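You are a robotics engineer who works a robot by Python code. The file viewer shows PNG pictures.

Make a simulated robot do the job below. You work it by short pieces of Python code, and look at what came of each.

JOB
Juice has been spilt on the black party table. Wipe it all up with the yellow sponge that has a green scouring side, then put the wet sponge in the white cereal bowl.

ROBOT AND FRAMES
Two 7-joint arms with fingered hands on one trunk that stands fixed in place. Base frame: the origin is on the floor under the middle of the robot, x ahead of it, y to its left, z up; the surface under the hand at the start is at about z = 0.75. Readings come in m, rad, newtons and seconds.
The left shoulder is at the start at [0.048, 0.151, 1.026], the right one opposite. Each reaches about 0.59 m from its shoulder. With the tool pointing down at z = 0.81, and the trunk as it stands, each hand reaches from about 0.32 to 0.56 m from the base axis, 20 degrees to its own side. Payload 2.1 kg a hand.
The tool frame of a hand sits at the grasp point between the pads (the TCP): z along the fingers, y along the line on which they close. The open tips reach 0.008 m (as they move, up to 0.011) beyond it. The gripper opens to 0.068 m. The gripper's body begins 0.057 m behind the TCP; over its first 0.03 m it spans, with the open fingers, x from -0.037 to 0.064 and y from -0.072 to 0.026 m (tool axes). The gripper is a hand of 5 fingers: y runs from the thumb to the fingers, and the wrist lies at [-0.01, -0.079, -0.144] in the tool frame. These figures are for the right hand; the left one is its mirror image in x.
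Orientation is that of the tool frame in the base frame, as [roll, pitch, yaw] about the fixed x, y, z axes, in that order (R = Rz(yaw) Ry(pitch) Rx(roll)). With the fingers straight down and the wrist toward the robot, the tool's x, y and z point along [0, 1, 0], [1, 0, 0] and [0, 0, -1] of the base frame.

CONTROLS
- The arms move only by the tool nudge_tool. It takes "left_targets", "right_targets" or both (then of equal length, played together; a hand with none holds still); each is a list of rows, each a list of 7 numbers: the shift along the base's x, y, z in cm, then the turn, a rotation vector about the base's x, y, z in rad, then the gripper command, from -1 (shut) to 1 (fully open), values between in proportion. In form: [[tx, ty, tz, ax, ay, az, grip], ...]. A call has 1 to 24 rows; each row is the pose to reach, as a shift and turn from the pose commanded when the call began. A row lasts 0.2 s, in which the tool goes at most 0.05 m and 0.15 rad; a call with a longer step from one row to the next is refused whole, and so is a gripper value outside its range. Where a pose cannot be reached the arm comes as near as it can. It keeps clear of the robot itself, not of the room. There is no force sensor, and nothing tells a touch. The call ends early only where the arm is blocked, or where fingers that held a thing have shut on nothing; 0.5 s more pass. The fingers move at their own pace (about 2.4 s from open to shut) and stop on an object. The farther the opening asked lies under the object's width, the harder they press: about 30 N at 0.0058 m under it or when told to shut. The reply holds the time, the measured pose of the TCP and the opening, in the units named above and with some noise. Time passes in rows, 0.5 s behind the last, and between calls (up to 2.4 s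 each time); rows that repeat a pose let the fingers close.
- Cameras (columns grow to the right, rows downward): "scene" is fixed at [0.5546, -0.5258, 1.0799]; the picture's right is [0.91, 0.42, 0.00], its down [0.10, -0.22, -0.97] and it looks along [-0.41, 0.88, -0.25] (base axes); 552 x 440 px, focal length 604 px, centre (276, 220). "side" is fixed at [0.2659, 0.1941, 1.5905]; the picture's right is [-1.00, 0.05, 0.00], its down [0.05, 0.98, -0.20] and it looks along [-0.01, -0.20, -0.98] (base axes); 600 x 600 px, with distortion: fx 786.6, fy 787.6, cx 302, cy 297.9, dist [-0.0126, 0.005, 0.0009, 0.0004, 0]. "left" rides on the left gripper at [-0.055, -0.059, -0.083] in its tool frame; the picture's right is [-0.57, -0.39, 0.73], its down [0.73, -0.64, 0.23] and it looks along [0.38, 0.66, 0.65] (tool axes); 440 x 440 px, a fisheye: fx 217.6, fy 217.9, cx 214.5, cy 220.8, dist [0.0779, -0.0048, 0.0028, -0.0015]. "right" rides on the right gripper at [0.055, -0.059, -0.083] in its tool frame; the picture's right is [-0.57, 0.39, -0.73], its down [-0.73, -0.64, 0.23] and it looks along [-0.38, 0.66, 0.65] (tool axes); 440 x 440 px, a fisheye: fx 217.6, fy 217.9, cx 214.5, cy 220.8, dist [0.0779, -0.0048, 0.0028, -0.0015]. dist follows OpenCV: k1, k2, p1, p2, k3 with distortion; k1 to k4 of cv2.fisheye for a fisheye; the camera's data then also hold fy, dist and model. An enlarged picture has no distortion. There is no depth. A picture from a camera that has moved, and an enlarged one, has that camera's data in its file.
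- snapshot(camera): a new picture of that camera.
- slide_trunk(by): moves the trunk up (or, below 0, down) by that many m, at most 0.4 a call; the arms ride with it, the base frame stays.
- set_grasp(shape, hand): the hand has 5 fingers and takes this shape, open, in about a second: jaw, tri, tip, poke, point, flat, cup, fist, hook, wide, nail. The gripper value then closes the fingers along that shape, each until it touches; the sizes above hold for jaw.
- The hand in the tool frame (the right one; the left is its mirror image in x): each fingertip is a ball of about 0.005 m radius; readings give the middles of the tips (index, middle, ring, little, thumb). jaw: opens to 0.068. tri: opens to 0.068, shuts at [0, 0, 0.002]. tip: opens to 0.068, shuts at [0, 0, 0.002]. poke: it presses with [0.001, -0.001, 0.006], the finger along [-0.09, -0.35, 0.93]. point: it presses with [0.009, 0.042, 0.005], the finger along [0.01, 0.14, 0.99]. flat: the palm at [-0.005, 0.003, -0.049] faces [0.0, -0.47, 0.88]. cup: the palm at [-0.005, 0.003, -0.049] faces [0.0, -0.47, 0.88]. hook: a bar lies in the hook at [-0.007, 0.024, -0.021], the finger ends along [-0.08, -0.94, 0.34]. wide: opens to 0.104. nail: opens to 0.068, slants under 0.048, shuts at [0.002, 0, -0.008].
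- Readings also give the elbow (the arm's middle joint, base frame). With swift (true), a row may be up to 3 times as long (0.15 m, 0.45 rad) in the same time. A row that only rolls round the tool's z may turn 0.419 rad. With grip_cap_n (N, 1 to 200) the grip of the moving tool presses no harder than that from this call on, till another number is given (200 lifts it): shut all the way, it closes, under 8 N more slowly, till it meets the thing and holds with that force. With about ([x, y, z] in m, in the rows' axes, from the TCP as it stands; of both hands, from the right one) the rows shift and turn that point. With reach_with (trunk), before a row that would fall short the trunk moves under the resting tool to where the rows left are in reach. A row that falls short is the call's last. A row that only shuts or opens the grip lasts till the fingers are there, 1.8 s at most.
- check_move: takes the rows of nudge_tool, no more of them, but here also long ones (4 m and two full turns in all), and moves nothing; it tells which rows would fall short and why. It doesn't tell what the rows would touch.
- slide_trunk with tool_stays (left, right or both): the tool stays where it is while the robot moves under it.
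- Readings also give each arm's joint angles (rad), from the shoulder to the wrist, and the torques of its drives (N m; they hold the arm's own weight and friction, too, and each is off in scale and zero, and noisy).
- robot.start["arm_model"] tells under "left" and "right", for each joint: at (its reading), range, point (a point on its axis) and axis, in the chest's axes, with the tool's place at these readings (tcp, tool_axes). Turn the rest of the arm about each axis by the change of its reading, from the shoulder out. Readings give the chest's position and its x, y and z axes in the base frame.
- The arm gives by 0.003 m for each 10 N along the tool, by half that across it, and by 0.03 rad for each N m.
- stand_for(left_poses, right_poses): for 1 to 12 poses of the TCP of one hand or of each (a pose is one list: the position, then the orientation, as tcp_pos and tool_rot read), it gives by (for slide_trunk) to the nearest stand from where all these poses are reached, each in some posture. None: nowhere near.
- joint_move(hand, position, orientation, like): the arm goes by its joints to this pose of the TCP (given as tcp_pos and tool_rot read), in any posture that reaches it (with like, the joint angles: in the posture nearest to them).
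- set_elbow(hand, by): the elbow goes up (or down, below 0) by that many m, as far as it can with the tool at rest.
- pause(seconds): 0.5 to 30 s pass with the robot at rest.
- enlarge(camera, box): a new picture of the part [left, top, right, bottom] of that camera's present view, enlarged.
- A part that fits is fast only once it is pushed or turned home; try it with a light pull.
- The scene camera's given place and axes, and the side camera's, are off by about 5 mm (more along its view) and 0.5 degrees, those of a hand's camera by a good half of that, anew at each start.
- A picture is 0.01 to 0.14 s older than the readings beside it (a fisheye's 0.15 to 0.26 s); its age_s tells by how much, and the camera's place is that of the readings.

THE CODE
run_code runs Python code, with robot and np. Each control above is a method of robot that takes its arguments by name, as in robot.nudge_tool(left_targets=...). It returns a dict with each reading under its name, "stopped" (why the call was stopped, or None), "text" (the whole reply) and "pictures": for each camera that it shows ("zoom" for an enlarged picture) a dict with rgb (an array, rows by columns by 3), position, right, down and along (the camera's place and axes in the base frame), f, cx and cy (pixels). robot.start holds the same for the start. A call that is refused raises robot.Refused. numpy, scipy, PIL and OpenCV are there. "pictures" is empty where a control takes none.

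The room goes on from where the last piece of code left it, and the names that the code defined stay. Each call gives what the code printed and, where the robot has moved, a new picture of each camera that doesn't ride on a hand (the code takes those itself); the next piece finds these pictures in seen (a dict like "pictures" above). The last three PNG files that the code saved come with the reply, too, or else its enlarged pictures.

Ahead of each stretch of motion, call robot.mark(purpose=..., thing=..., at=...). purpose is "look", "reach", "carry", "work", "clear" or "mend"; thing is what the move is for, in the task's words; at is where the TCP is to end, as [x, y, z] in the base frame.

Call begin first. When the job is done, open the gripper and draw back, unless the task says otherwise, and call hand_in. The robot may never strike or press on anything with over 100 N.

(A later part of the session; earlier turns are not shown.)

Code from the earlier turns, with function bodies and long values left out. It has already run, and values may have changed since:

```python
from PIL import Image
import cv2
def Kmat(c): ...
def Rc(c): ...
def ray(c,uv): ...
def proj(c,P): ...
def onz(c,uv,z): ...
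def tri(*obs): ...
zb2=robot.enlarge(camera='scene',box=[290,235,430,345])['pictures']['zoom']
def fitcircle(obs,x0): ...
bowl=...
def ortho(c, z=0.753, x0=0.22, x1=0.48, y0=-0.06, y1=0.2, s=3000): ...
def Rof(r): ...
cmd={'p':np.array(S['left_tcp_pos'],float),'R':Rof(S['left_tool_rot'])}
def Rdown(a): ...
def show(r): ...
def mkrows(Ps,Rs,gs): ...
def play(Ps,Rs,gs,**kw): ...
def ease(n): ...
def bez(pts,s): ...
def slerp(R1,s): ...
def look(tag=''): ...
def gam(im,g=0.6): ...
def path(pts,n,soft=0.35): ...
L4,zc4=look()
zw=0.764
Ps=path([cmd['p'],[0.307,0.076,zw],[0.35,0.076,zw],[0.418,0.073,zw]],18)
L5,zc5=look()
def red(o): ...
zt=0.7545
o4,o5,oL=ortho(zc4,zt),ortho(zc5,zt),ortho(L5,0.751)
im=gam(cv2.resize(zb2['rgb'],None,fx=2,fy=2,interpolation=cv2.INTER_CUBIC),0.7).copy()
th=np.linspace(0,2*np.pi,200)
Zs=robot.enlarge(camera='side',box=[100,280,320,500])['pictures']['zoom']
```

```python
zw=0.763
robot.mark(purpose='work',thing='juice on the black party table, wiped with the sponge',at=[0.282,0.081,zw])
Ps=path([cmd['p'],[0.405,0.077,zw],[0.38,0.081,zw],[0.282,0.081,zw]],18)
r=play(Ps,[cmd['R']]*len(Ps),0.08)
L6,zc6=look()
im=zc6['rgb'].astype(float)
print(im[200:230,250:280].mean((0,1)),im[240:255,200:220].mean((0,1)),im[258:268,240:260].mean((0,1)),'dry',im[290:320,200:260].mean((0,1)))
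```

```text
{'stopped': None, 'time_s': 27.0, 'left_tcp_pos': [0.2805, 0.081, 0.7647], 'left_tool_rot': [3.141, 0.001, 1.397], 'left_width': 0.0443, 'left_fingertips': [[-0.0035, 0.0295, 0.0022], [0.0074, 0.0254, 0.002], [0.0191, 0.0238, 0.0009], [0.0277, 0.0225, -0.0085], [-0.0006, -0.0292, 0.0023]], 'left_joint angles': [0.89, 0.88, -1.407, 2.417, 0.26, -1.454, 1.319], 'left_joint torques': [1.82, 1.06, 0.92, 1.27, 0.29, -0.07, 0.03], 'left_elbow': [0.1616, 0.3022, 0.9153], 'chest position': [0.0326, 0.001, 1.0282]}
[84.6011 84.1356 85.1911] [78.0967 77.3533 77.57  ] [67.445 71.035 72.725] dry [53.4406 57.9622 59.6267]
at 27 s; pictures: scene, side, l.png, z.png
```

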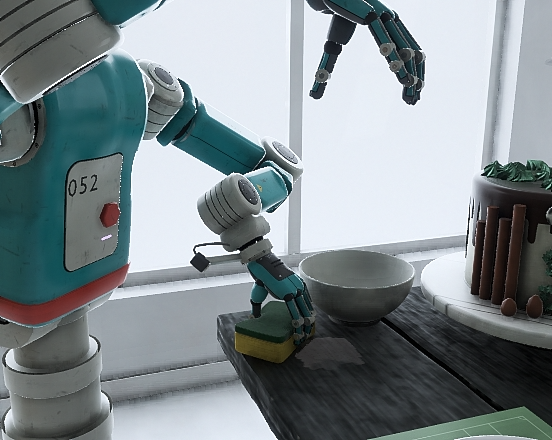

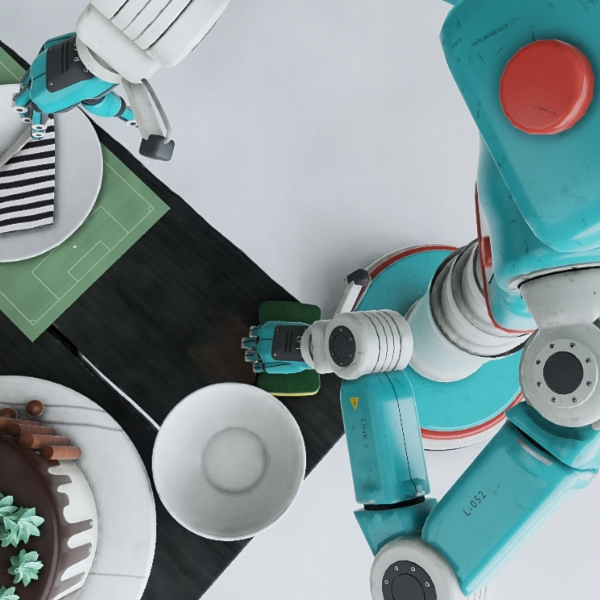

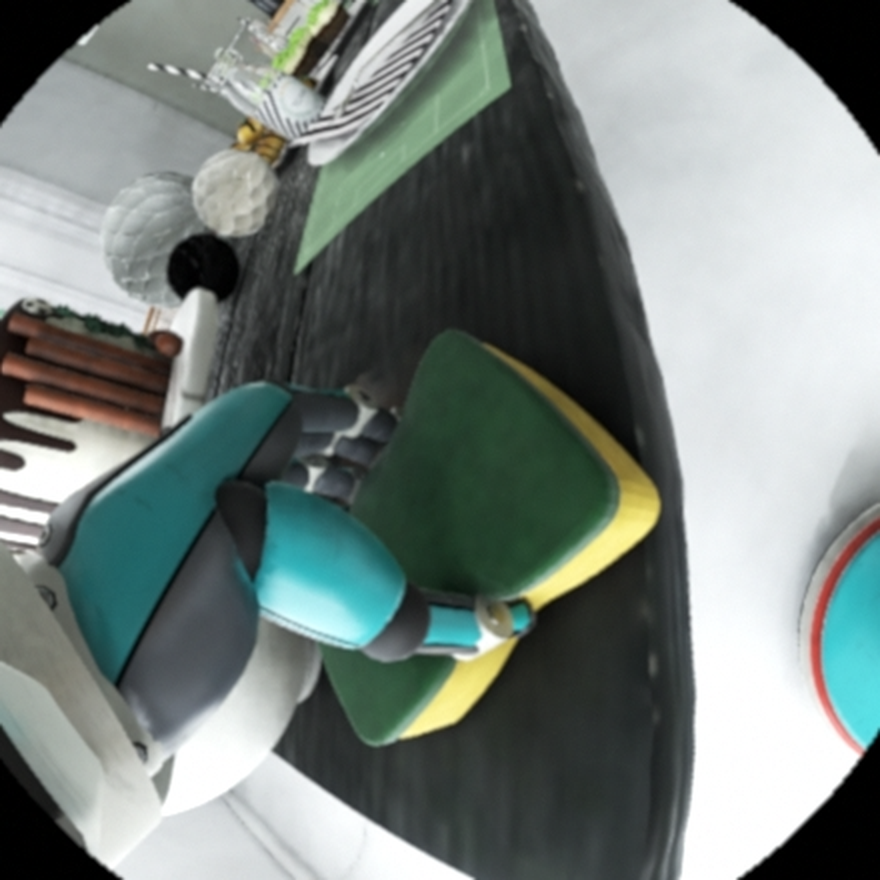

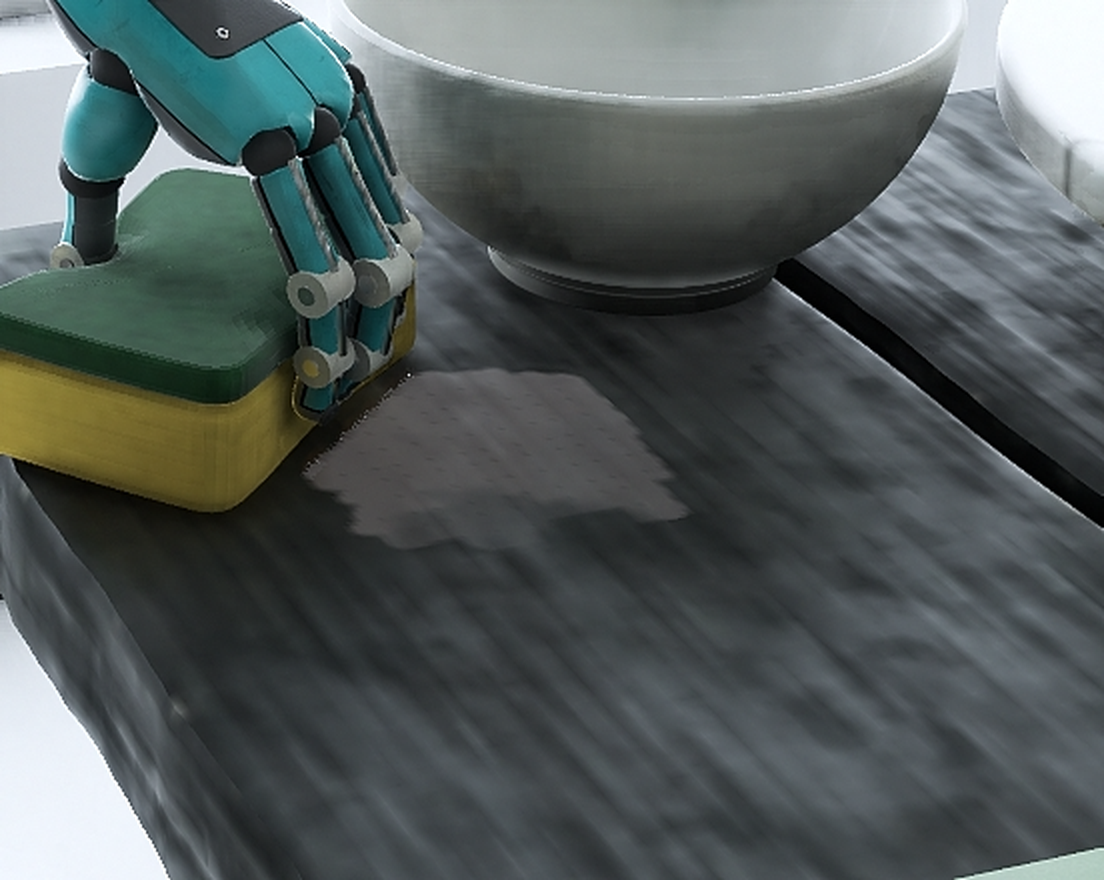

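```python
Zs6=robot.enlarge(camera='side',box=[150,280,330,420])['pictures']['zoom']
robot.mark(purpose='work',thing='juice on the black party table, wiped with the sponge',at=[0.412,0.078,zw])
Ps=path([cmd['p'],[0.31,0.079,zw],[0.36,0.079,zw],[0.412,0.078,zw]],18)
r=play(Ps,[cmd['R']]*len(Ps),0.08)
L7,zc7=look()
im=zc7['rgb'].astype(float)
print(im[200:230,250:280].mean((0,1)),im[240:255,200:220].mean((0,1)),im[258:268,240:260].mean((0,1)),'dry',im[290:320,200:260].mean((0,1)))
o5,oL=ortho(zc7,zt),ortho(L7,0.751)
Image.fromarray(np.vstack([gam(np.hstack([o5,oL]),0.8),np.dstack([np.hstack([red(o5),red(oL)])]*3)])).resize((1300,1300)).save('map.png')
```

```text
{'stopped': None, 'time_s': 31.0, 'left_tcp_pos': [0.4088, 0.0769, 0.7633], 'left_tool_rot': [-3.138, 0.003, 1.395], 'left_width': 0.0444, 'left_fingertips': [[-0.0036, 0.0279, 0.0026], [0.0075, 0.0249, 0.0021], [0.019, 0.0228, 0.0017], [0.0277, 0.0225, -0.0085], [-0.0014, -0.0308, 0.0022]], 'left_joint angles': [1.112, 0.651, -1.309, 1.751, 0.574, -1.148, 0.993], 'left_joint torques': [4.55, 1.54, 2.47, 0.53, -0.32, 0.05, 0.0], 'left_elbow': [0.2104, 0.2628, 0.9269], 'chest position': [0.0324, 0.0008, 1.0283]}
[66.6756 71.0433 70.2911] [74.61 77.84 80.23] [54.29  57.905 58.56 ] dry [45.7761 50.4556 51.8411]
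at 31 s; pictures: scene, side, l.png, z.png, map.png
```

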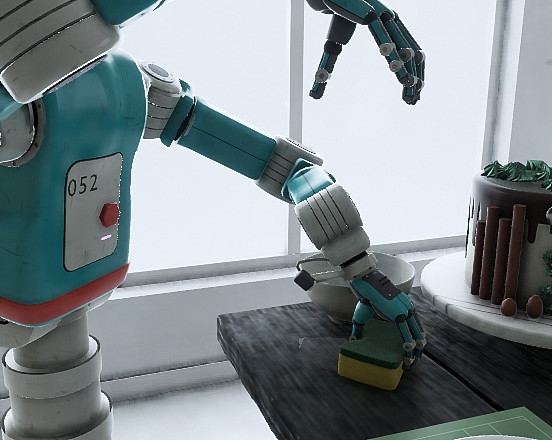

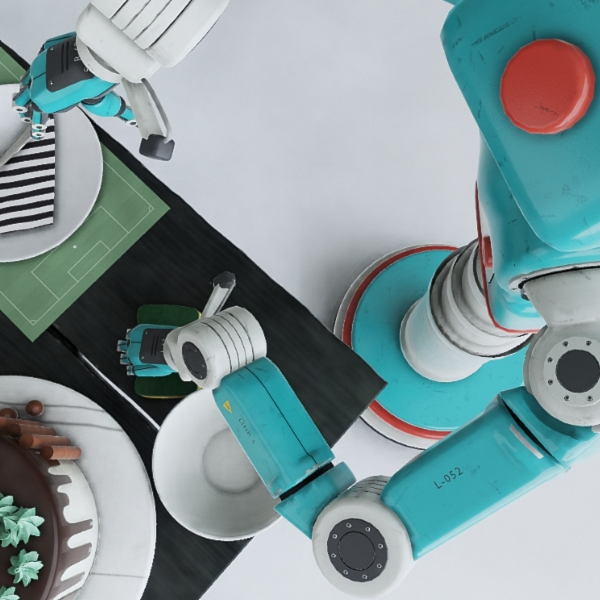

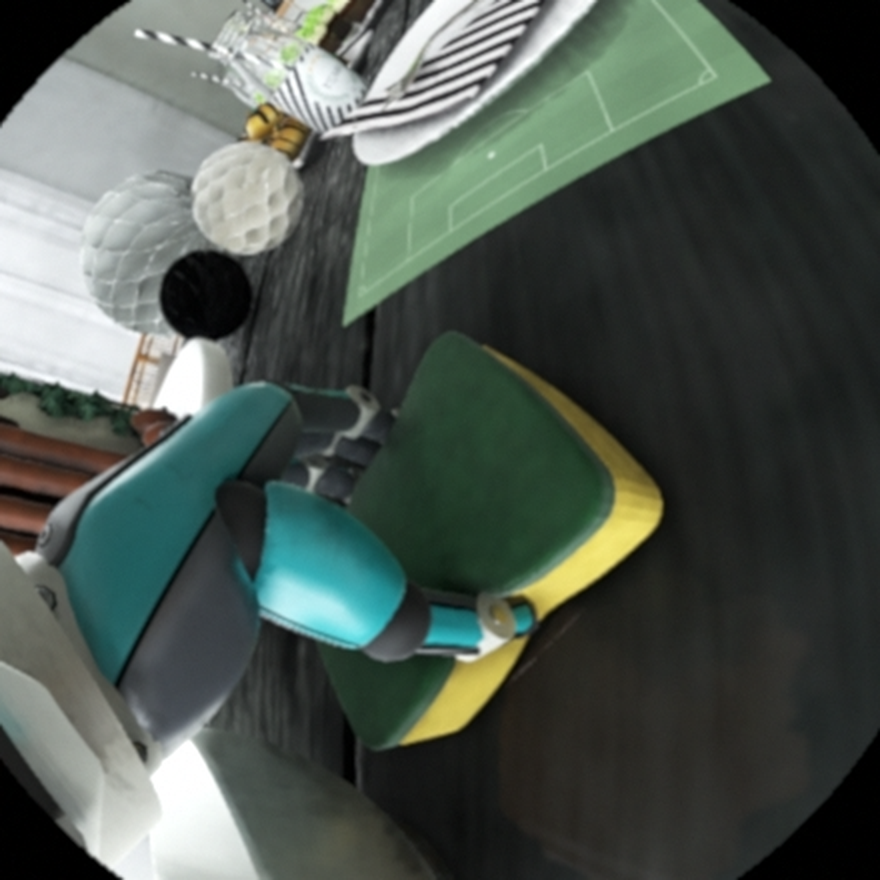

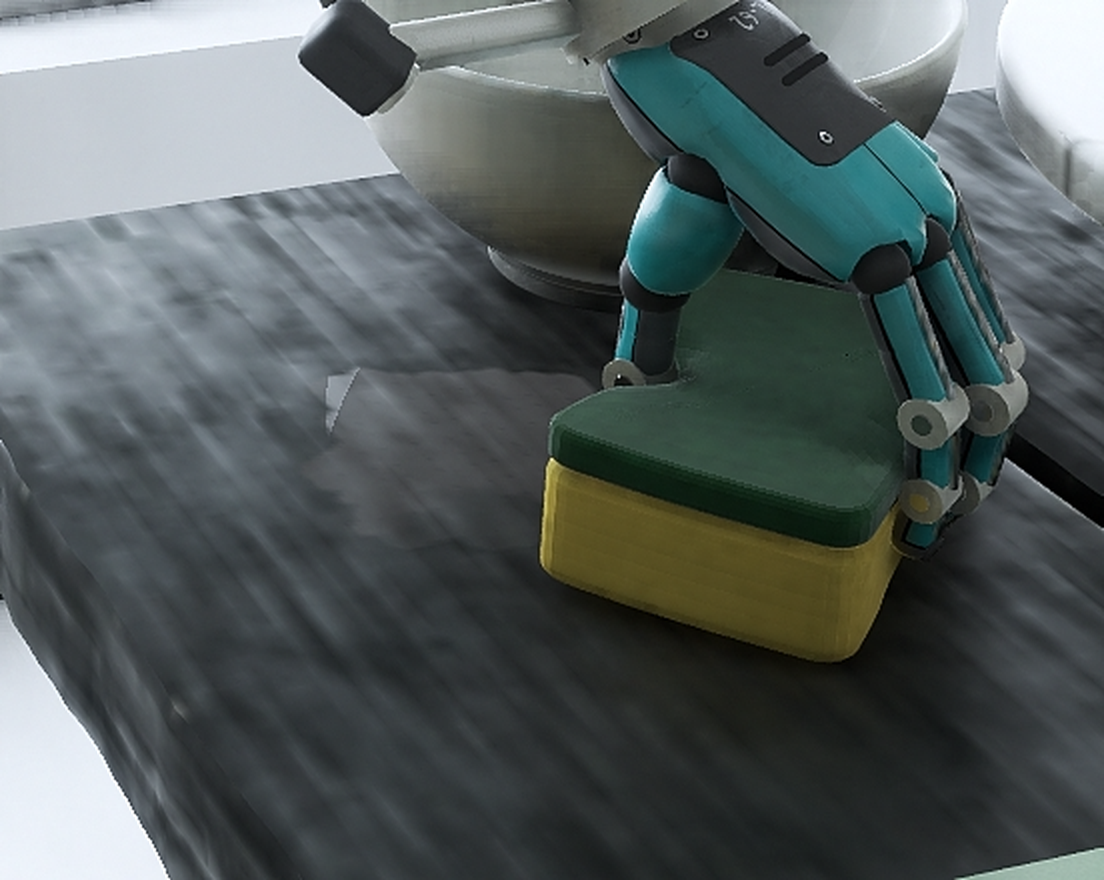

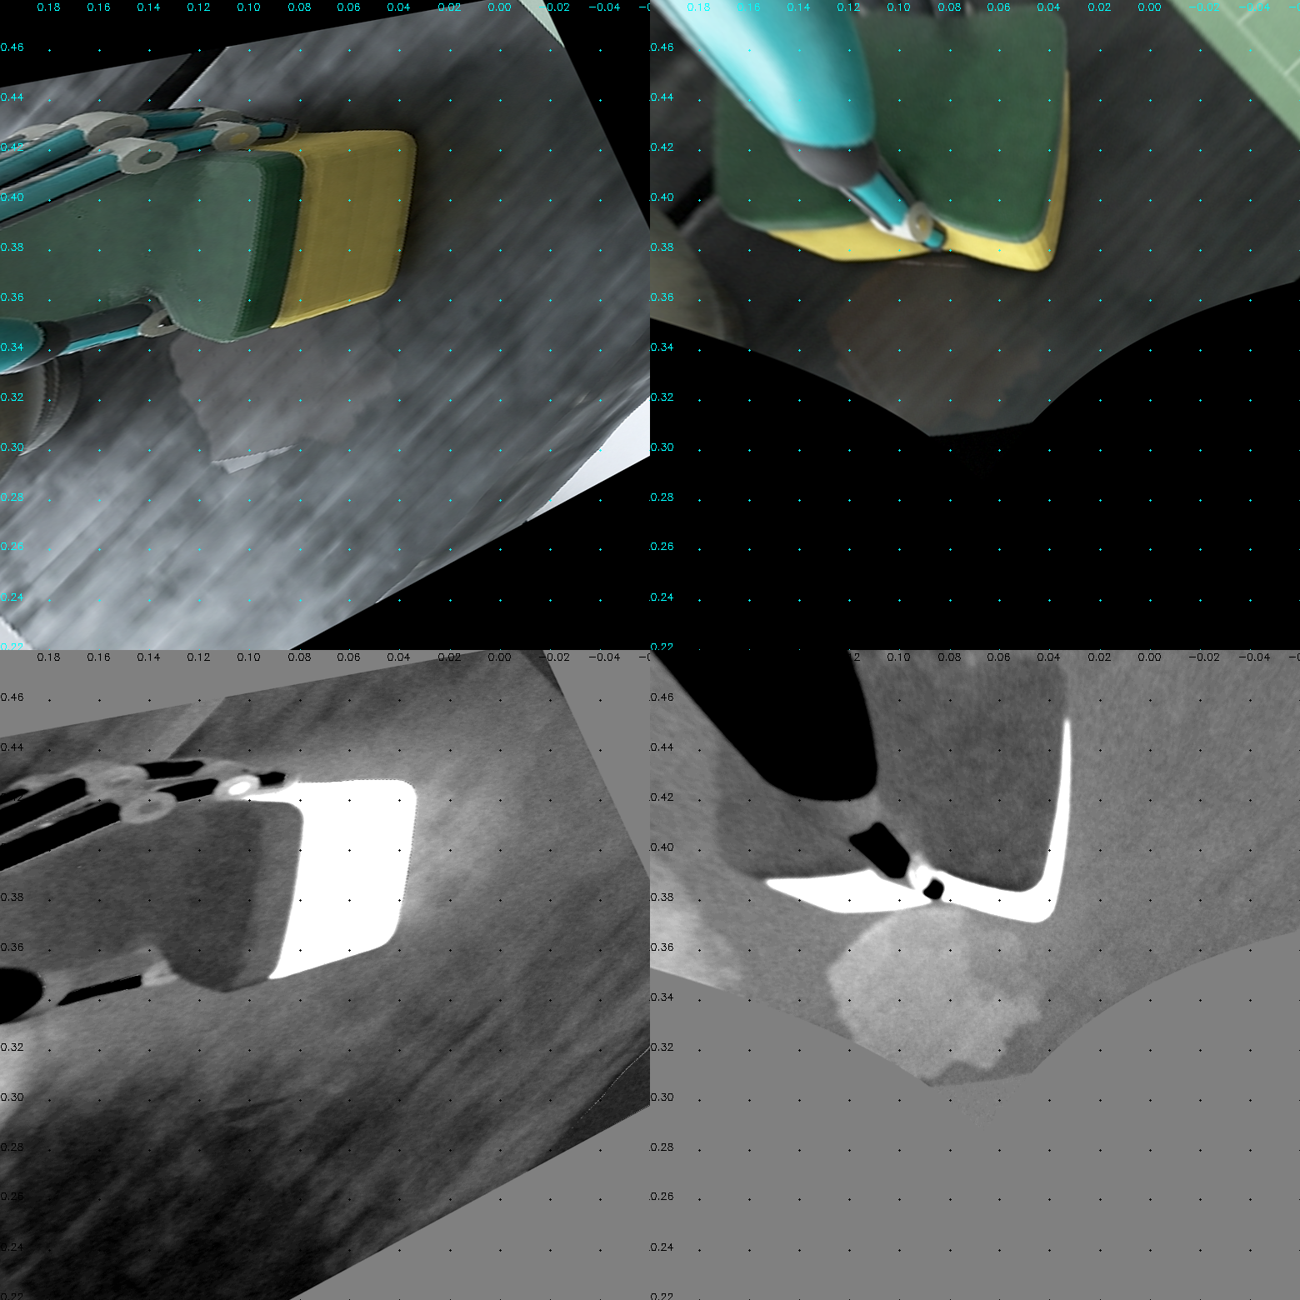

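```python
def tint(L):
    o=ortho(L,0.751).astype(float);d=o[...,0]-o[...,2]
    def box(x0,x1,y0,y1): return d[int((.48-x1)*3000):int((.48-x0)*3000),int((.2-y1)*3000):int((.2-y0)*3000)]
    return round(np.mean(np.clip(box(.325,.36,.075,.11),-20,60))-np.mean(np.clip(box(.335,.36,.015,.035),-20,60)),2)
La=robot.snapshot(camera='left');print(La.get('time_s'));La=La['pictures']['left']
rp=robot.pause(seconds=3);print(rp['time_s'])
L8,zc8=look()
print(tint(L5),tint(L7),tint(La),tint(L8))
```

```text
None
34.0
16.92 7.66 7.62 5.36
at 34 s; pictures: scene, side, l.png, z.png
```

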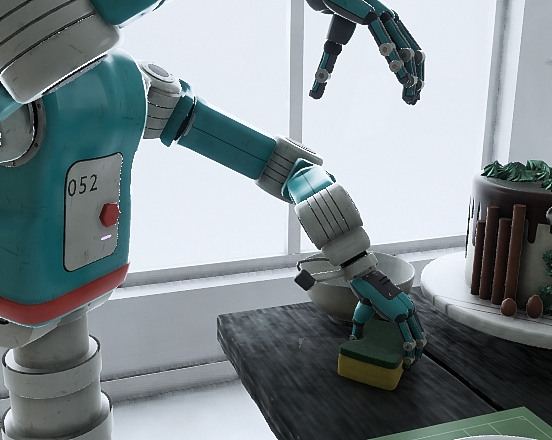

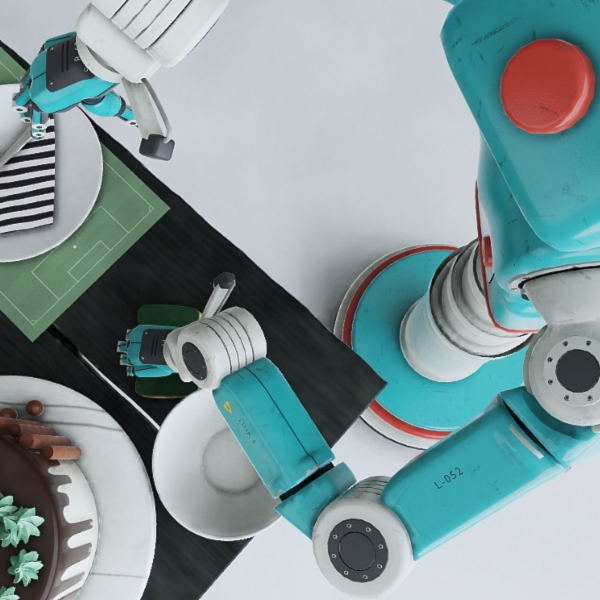

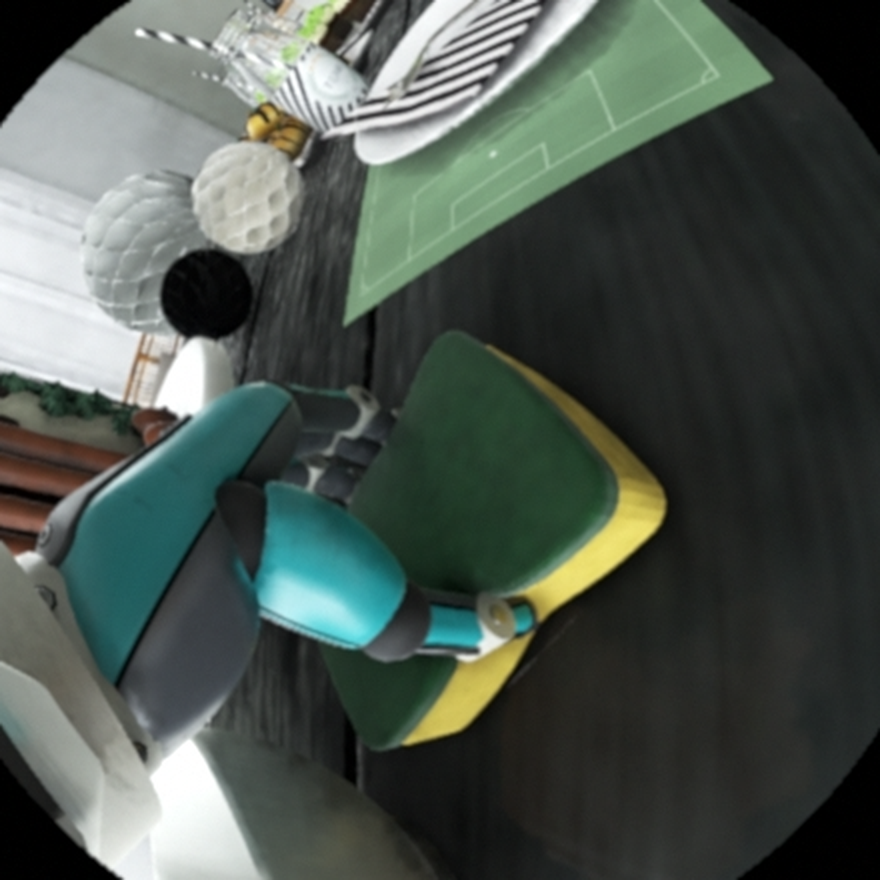

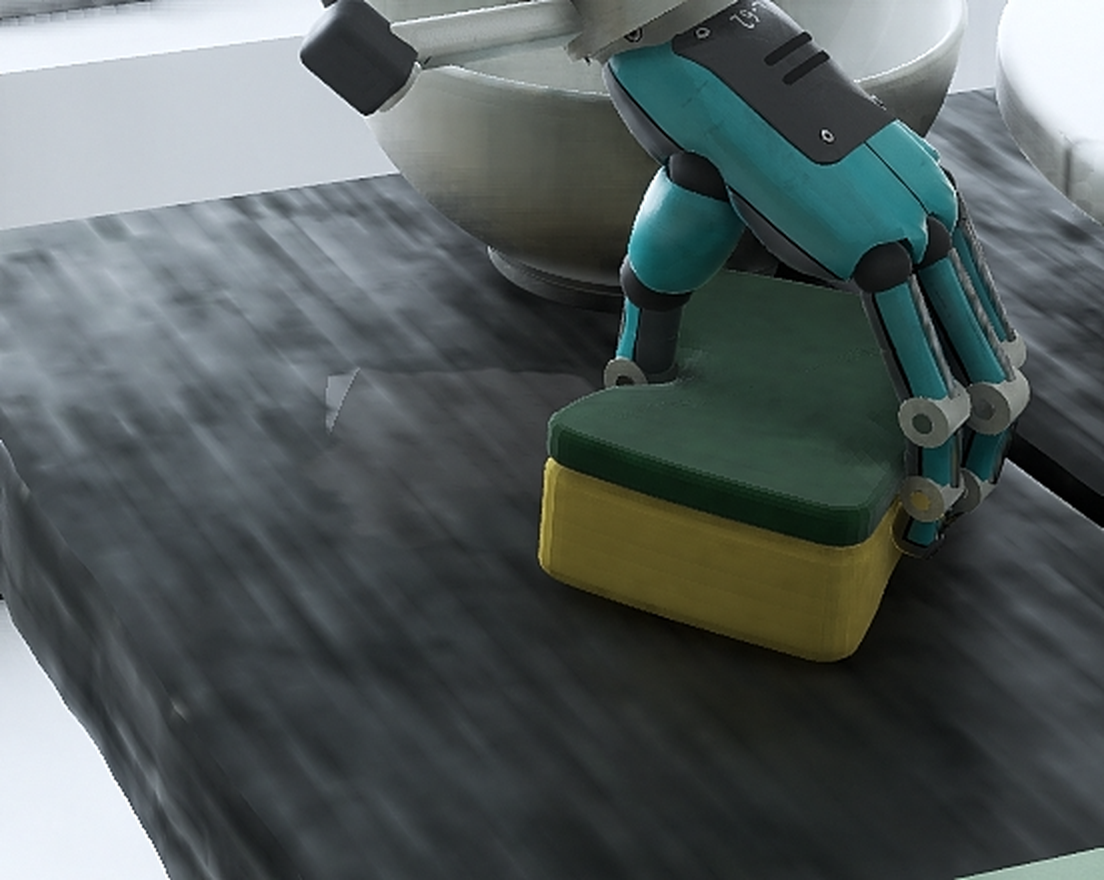

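```python
robot.mark(purpose='carry',thing='wet sponge, into the white cereal bowl',at=[0.341,0.193,0.794])
Ps=path([cmd['p'],[0.410,0.071,0.79],[0.405,0.070,0.835],[0.388,0.100,0.866],[0.354,0.165,0.869],[0.341,0.193,0.852]],17,soft=0.8)
r=play(Ps,[cmd['R']]*len(Ps),0.08)
L9,zc9=look()
Zs9=robot.enlarge(camera='side',box=[70,270,350,550])['pictures']['zoom']
Image.fromarray(gam(np.hstack([ortho(Zs9,0.753),ortho(Zs9,0.866,y0=0.06,y1=0.32)]),0.8)).save('map.png')
```

```text
{'stopped': None, 'time_s': 38.4, 'left_tcp_pos': [0.3393, 0.193, 0.8519], 'left_tool_rot': [-3.14, 0.003, 1.395], 'left_width': 0.0449, 'left_fingertips': [[-0.0036, 0.0279, 0.0026], [0.0068, 0.0262, 0.0021], [0.019, 0.0228, 0.0017], [0.0277, 0.0225, -0.0085], [-0.0014, -0.0308, 0.0022]], 'left_joint angles': [1.143, 1.346, -1.11, 2.283, 0.965, -1.121, 0.838], 'left_joint torques': [3.36, 1.64, 2.84, 0.42, -0.19, 0.04, 0.03], 'left_elbow': [0.1151, 0.3572, 0.9988], 'chest position': [0.0328, 0.0018, 1.0278]}
at 38 s; pictures: scene, side, l.png, z.png, map.png
```

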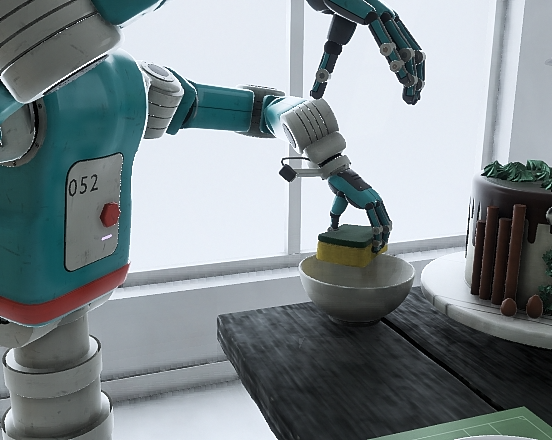

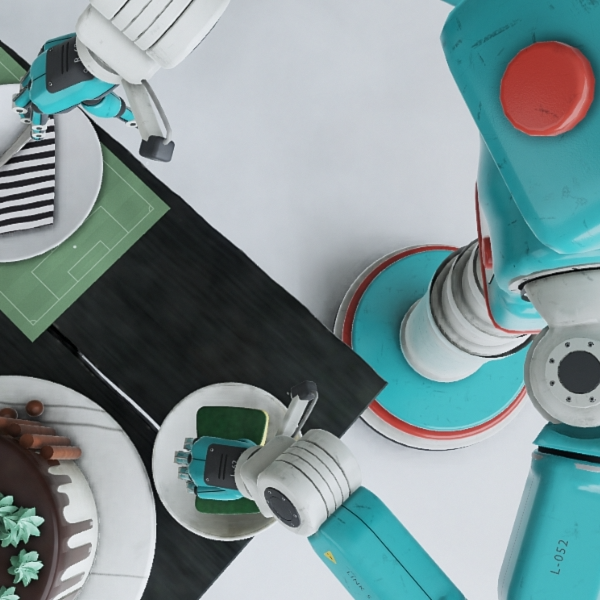

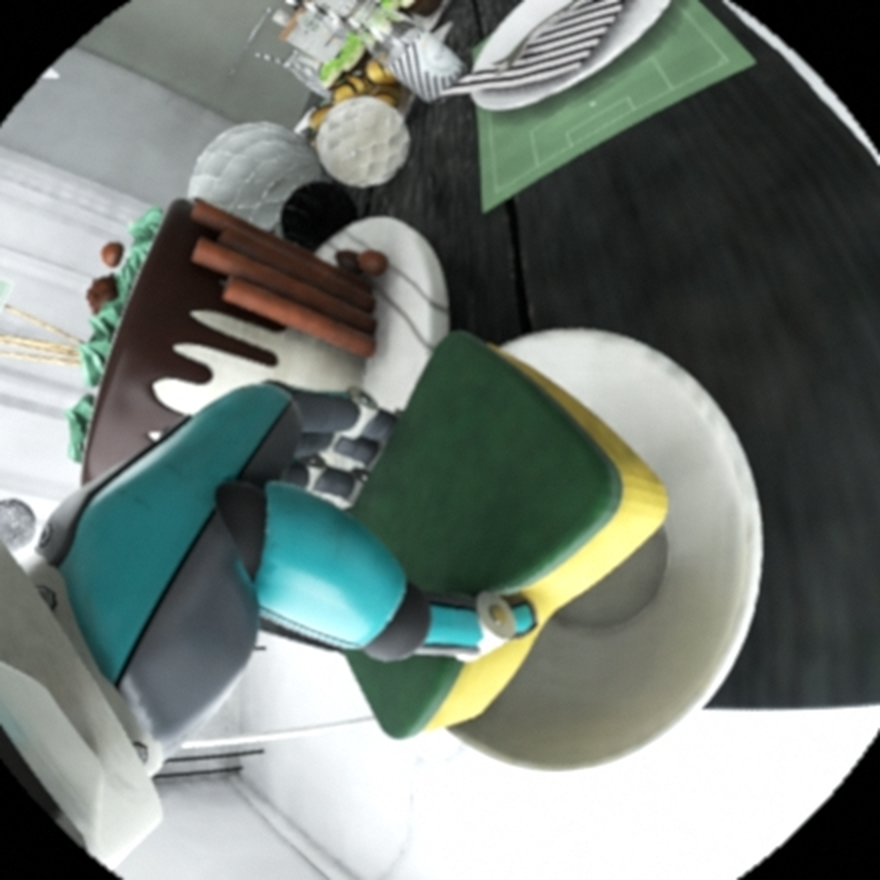

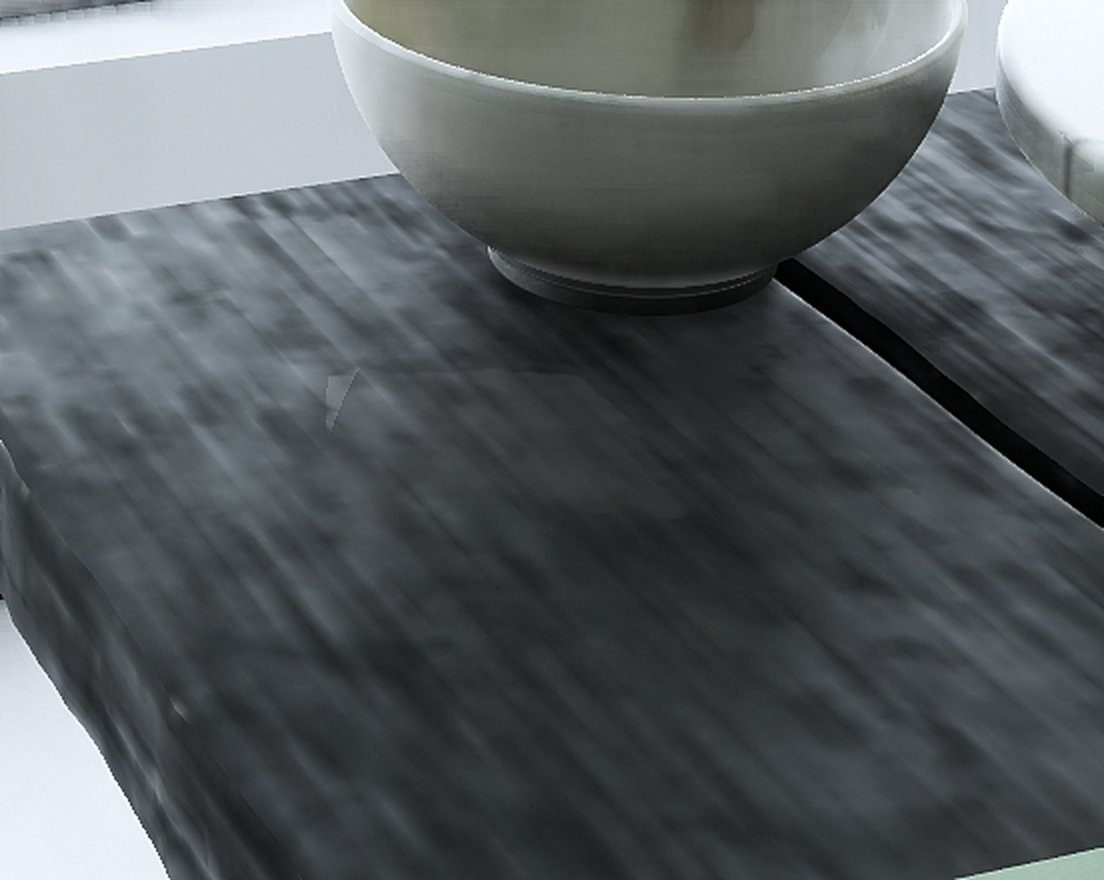

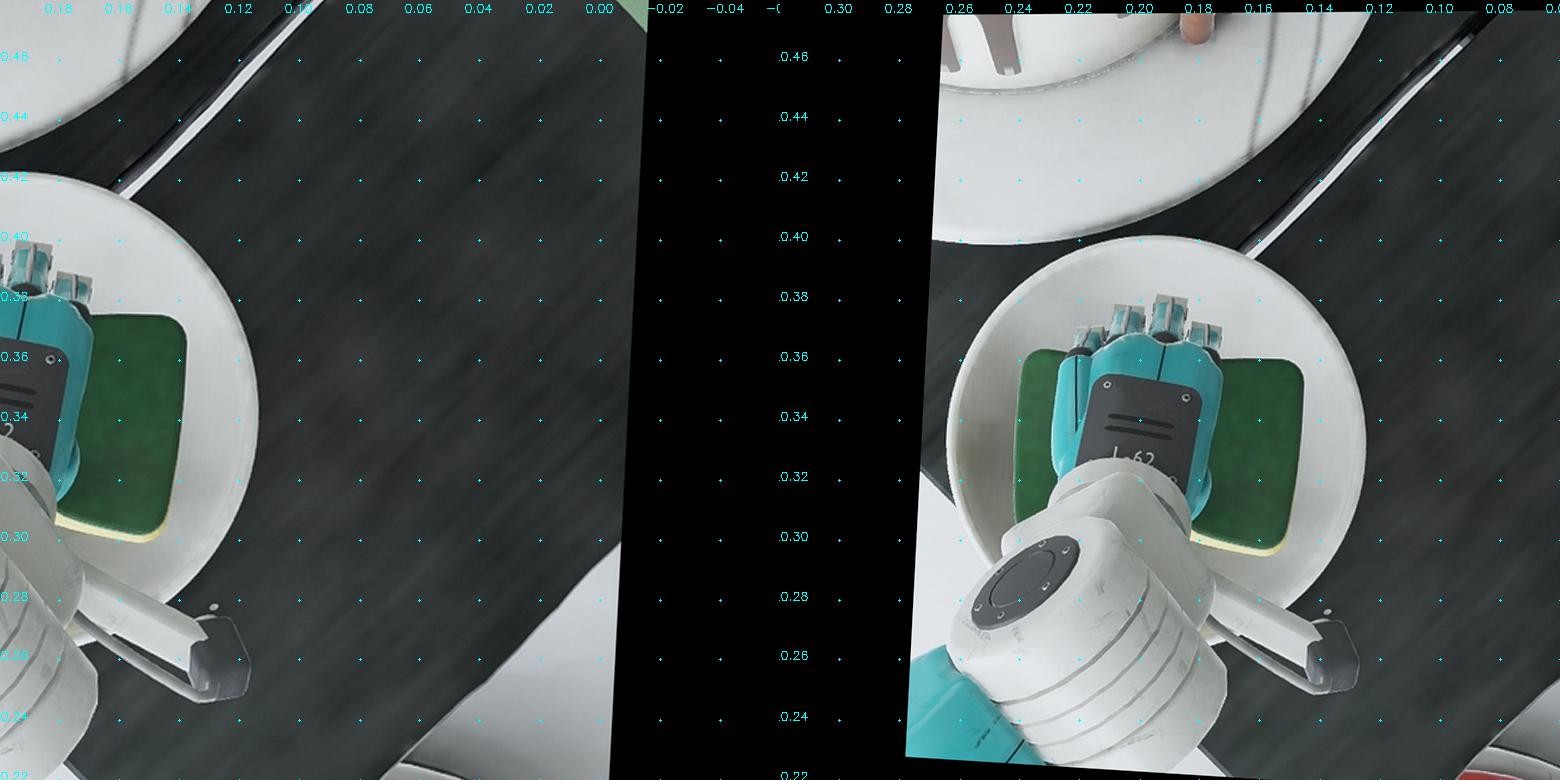

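```python
e1=robot.enlarge(camera='side',box=[260,355,340,435])['pictures']['zoom']
e2=robot.enlarge(camera='scene',box=[262,140,342,204])['pictures']['zoom']
Image.fromarray(np.hstack([e1['rgb'],cv2.resize(e2['rgb'],(753,600))])).save('a.png')
R9=robot.snapshot(camera='right')['pictures']['right']
Image.fromarray(gam(R9['rgb'],0.7)).resize((1100,1100),Image.LANCZOS).save('r.png')
Image.fromarray(gam(ortho(L9,0.751),0.7)).save('map.png')
```

```text
at 38 s; pictures: a.png, r.png, map.png
```

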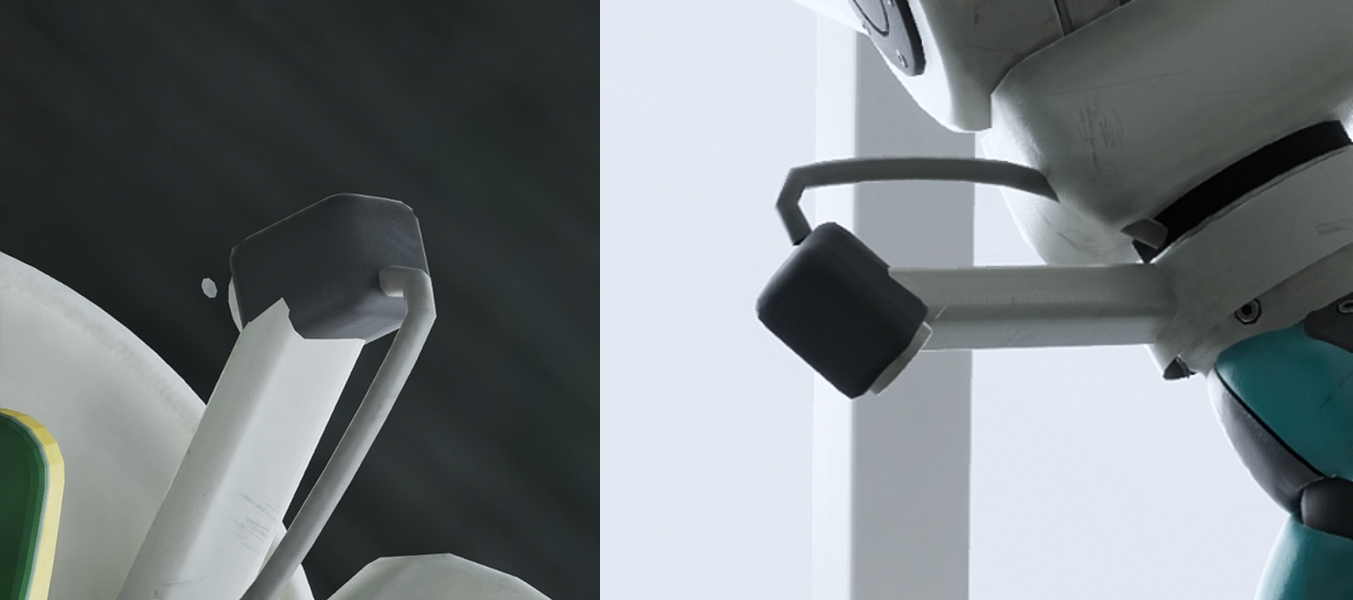

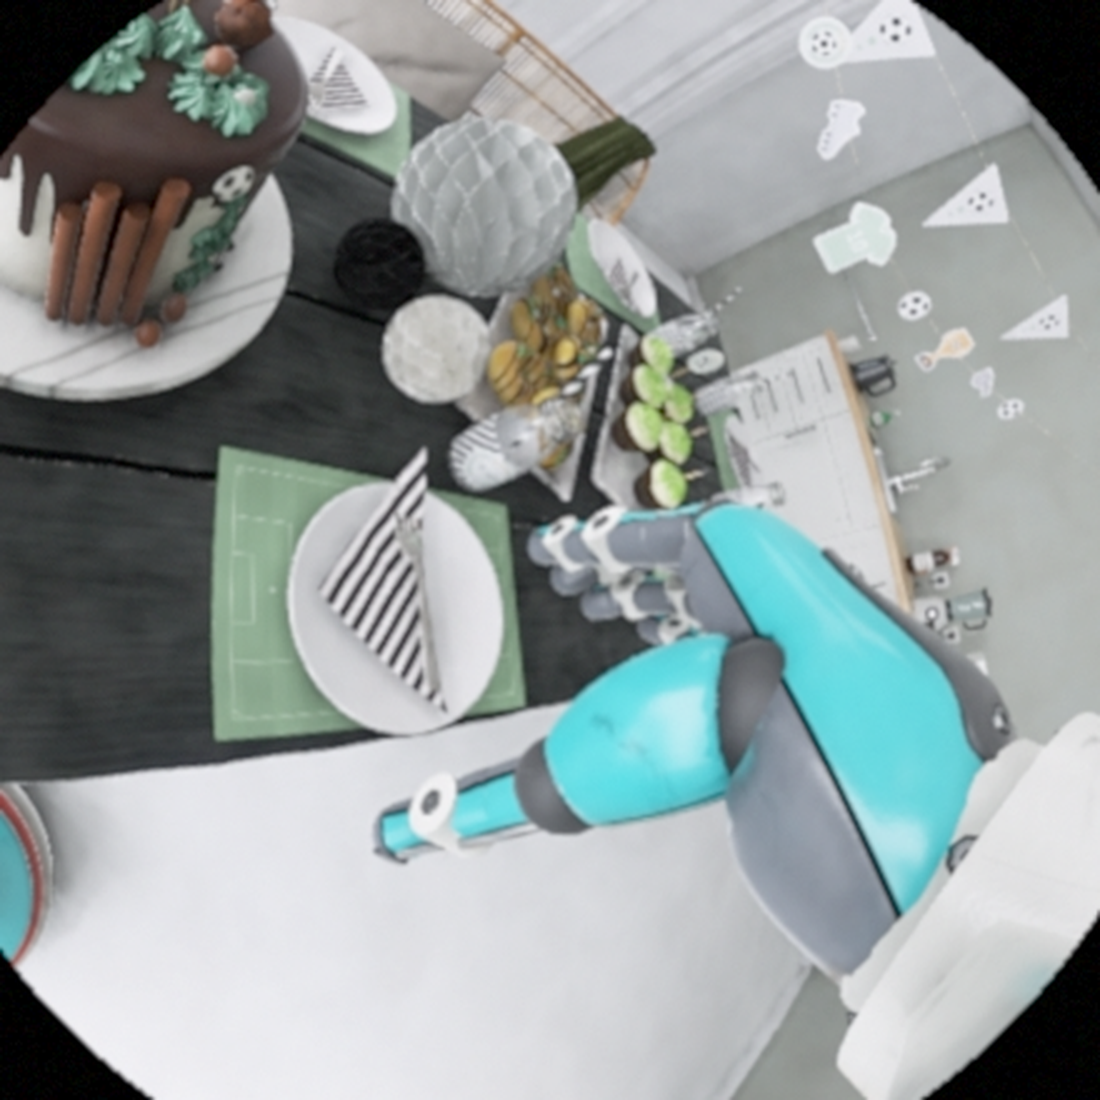

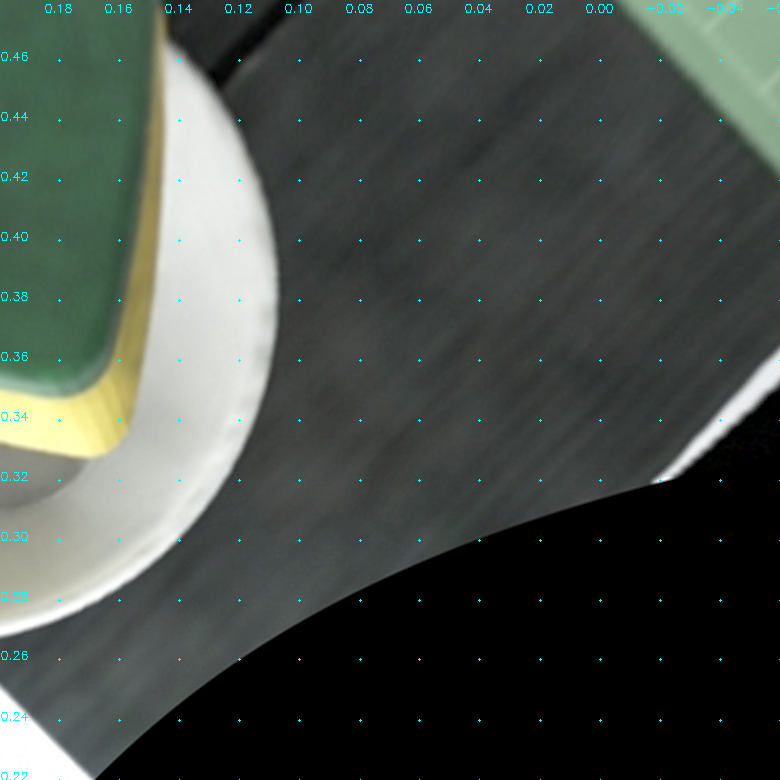

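```python
robot.mark(purpose='carry',thing='wet sponge, into the white cereal bowl',at=[0.343,0.194,0.794])
Ps=list(bez([cmd['p'],[0.343,0.194,0.794]],ease(7)));gs=[0.08]*7
Ps.append(Ps[-1]);gs.append(0.48)
r=play(Ps,[cmd['R']]*len(Ps),gs)
L10=robot.snapshot(camera='left')['pictures']['left']
Image.fromarray(L10['rgb']).resize((880,880),Image.LANCZOS).save('l.png')
z=robot.enlarge(camera='scene',box=[275,205,435,333])['pictures']['zoom']
Image.fromarray(z['rgb']).resize((1104,880),Image.LANCZOS).save('z.png')
```

```text
{'stopped': None, 'time_s': 40.8, 'left_tcp_pos': [0.3406, 0.1943, 0.7946], 'left_tool_rot': [-3.14, 0.003, 1.397], 'left_width': 0.0781, 'left_fingertips': [[-0.0042, 0.0434, -0.0005], [0.007, 0.044, -0.0005], [0.0182, 0.0441, -0.0025], [0.0279, 0.0422, -0.0158], [-0.0002, -0.0438, -0.0014]], 'left_joint angles': [0.979, 1.292, -1.194, 2.187, 0.735, -0.962, 0.902], 'left_joint torques': [3.09, 2.48, 2.68, 0.56, -0.14, 0.09, 0.0], 'left_elbow': [0.1169, 0.3547, 0.9787], 'chest position': [0.0329, 0.0018, 1.0278]}
at 41 s; pictures: scene, side, l.png, z.png
```

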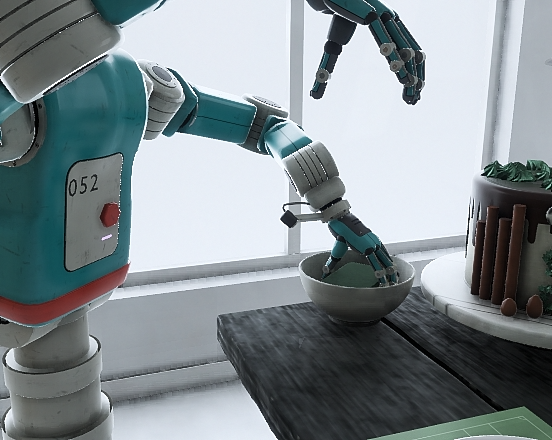

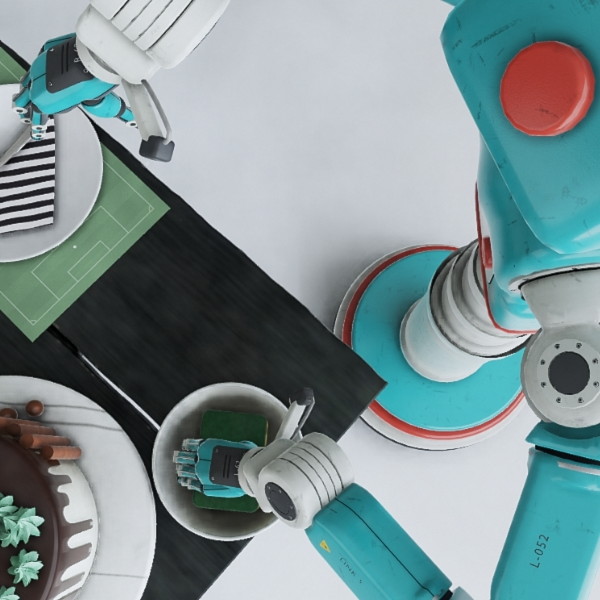

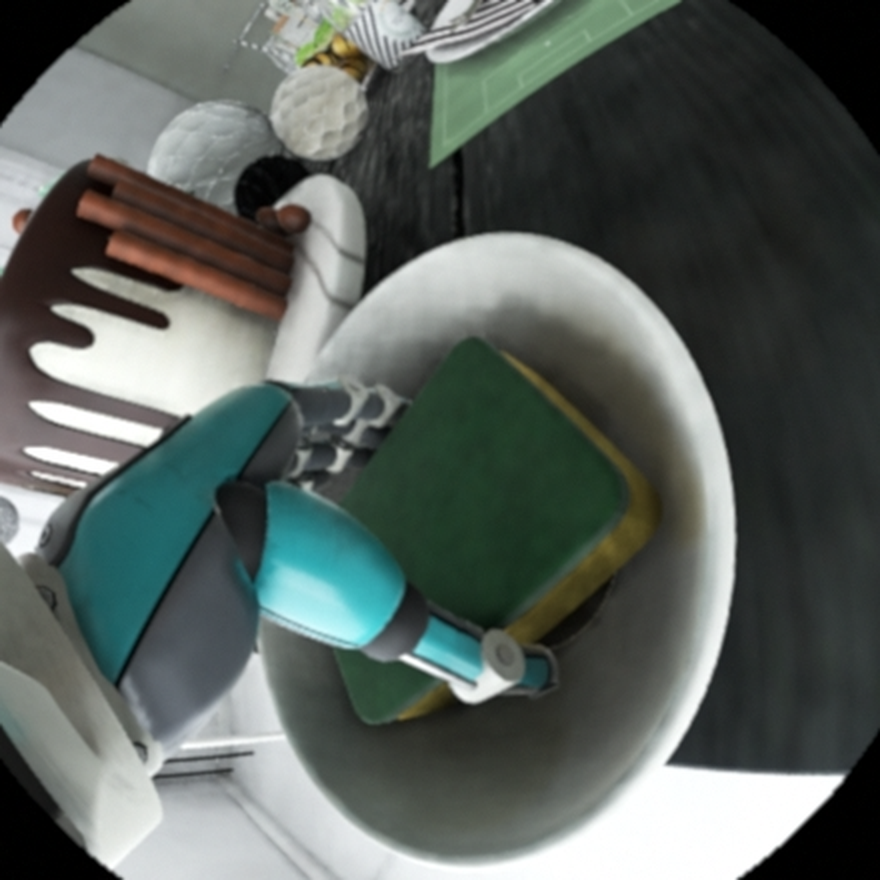

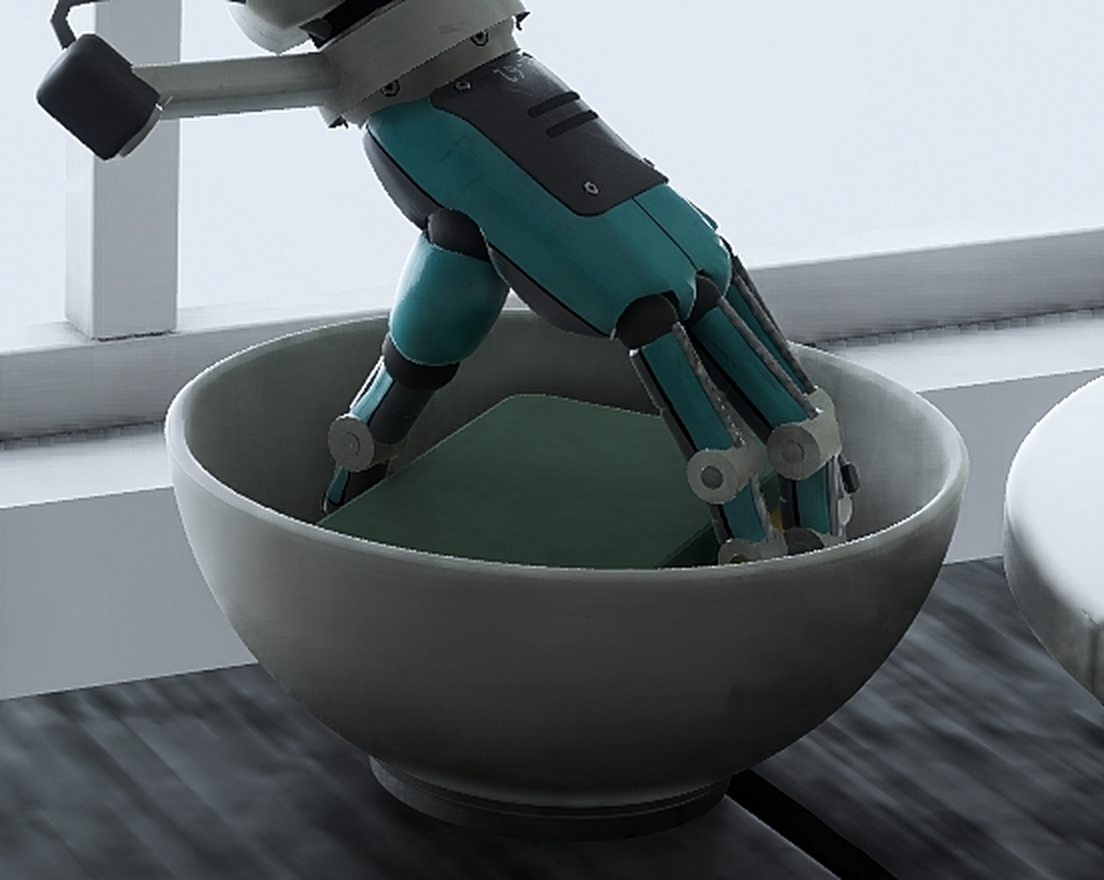

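```python
robot.mark(purpose='clear',thing='wet sponge in the white cereal bowl',at=[0.315,0.215,0.96])
Ps=bez([cmd['p'],[0.343,0.194,0.86],[0.343,0.194,0.91],[0.315,0.215,0.96]],ease(10))
gs=[float(0.48+0.52*np.clip((p[2]-0.84)/0.09,0,1)) for p in Ps]
r=play(Ps,[cmd['R']]*len(Ps),gs)
L11=robot.snapshot(camera='left')['pictures']['left']
Image.fromarray(L11['rgb']).resize((880,880),Image.LANCZOS).save('l.png')
z=robot.enlarge(camera='scene',box=[205,230,465,438])['pictures']['zoom']
Image.fromarray(z['rgb']).resize((1104,880),Image.LANCZOS).save('z.png')
z=robot.enlarge(camera='side',box=[70,230,400,560])['pictures']['zoom']
Image.fromarray(gam(z['rgb'],0.75)).resize((900,900),Image.LANCZOS).save('s.png')
```

```text
{'stopped': None, 'time_s': 43.2, 'left_tcp_pos': [0.3136, 0.2141, 0.9609], 'left_tool_rot': [-3.14, 0.003, 1.397], 'left_width': 0.1035, 'left_fingertips': [[-0.0044, 0.0563, -0.011], [0.0084, 0.0558, -0.0083], [0.0184, 0.0571, -0.011], [0.0303, 0.0517, -0.0255], [0.0001, -0.0565, -0.0092]], 'left_joint angles': [1.401, 1.457, -0.829, 2.3, 1.449, -1.414, 0.665], 'left_joint torques': [2.71, 0.92, 2.54, -0.8, -0.17, 0.09, -0.01], 'left_elbow': [0.0939, 0.3677, 1.0309], 'chest position': [0.0326, 0.0019, 1.0278]}
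at 43 s; pictures: scene, side, l.png, z.png, s.png
```

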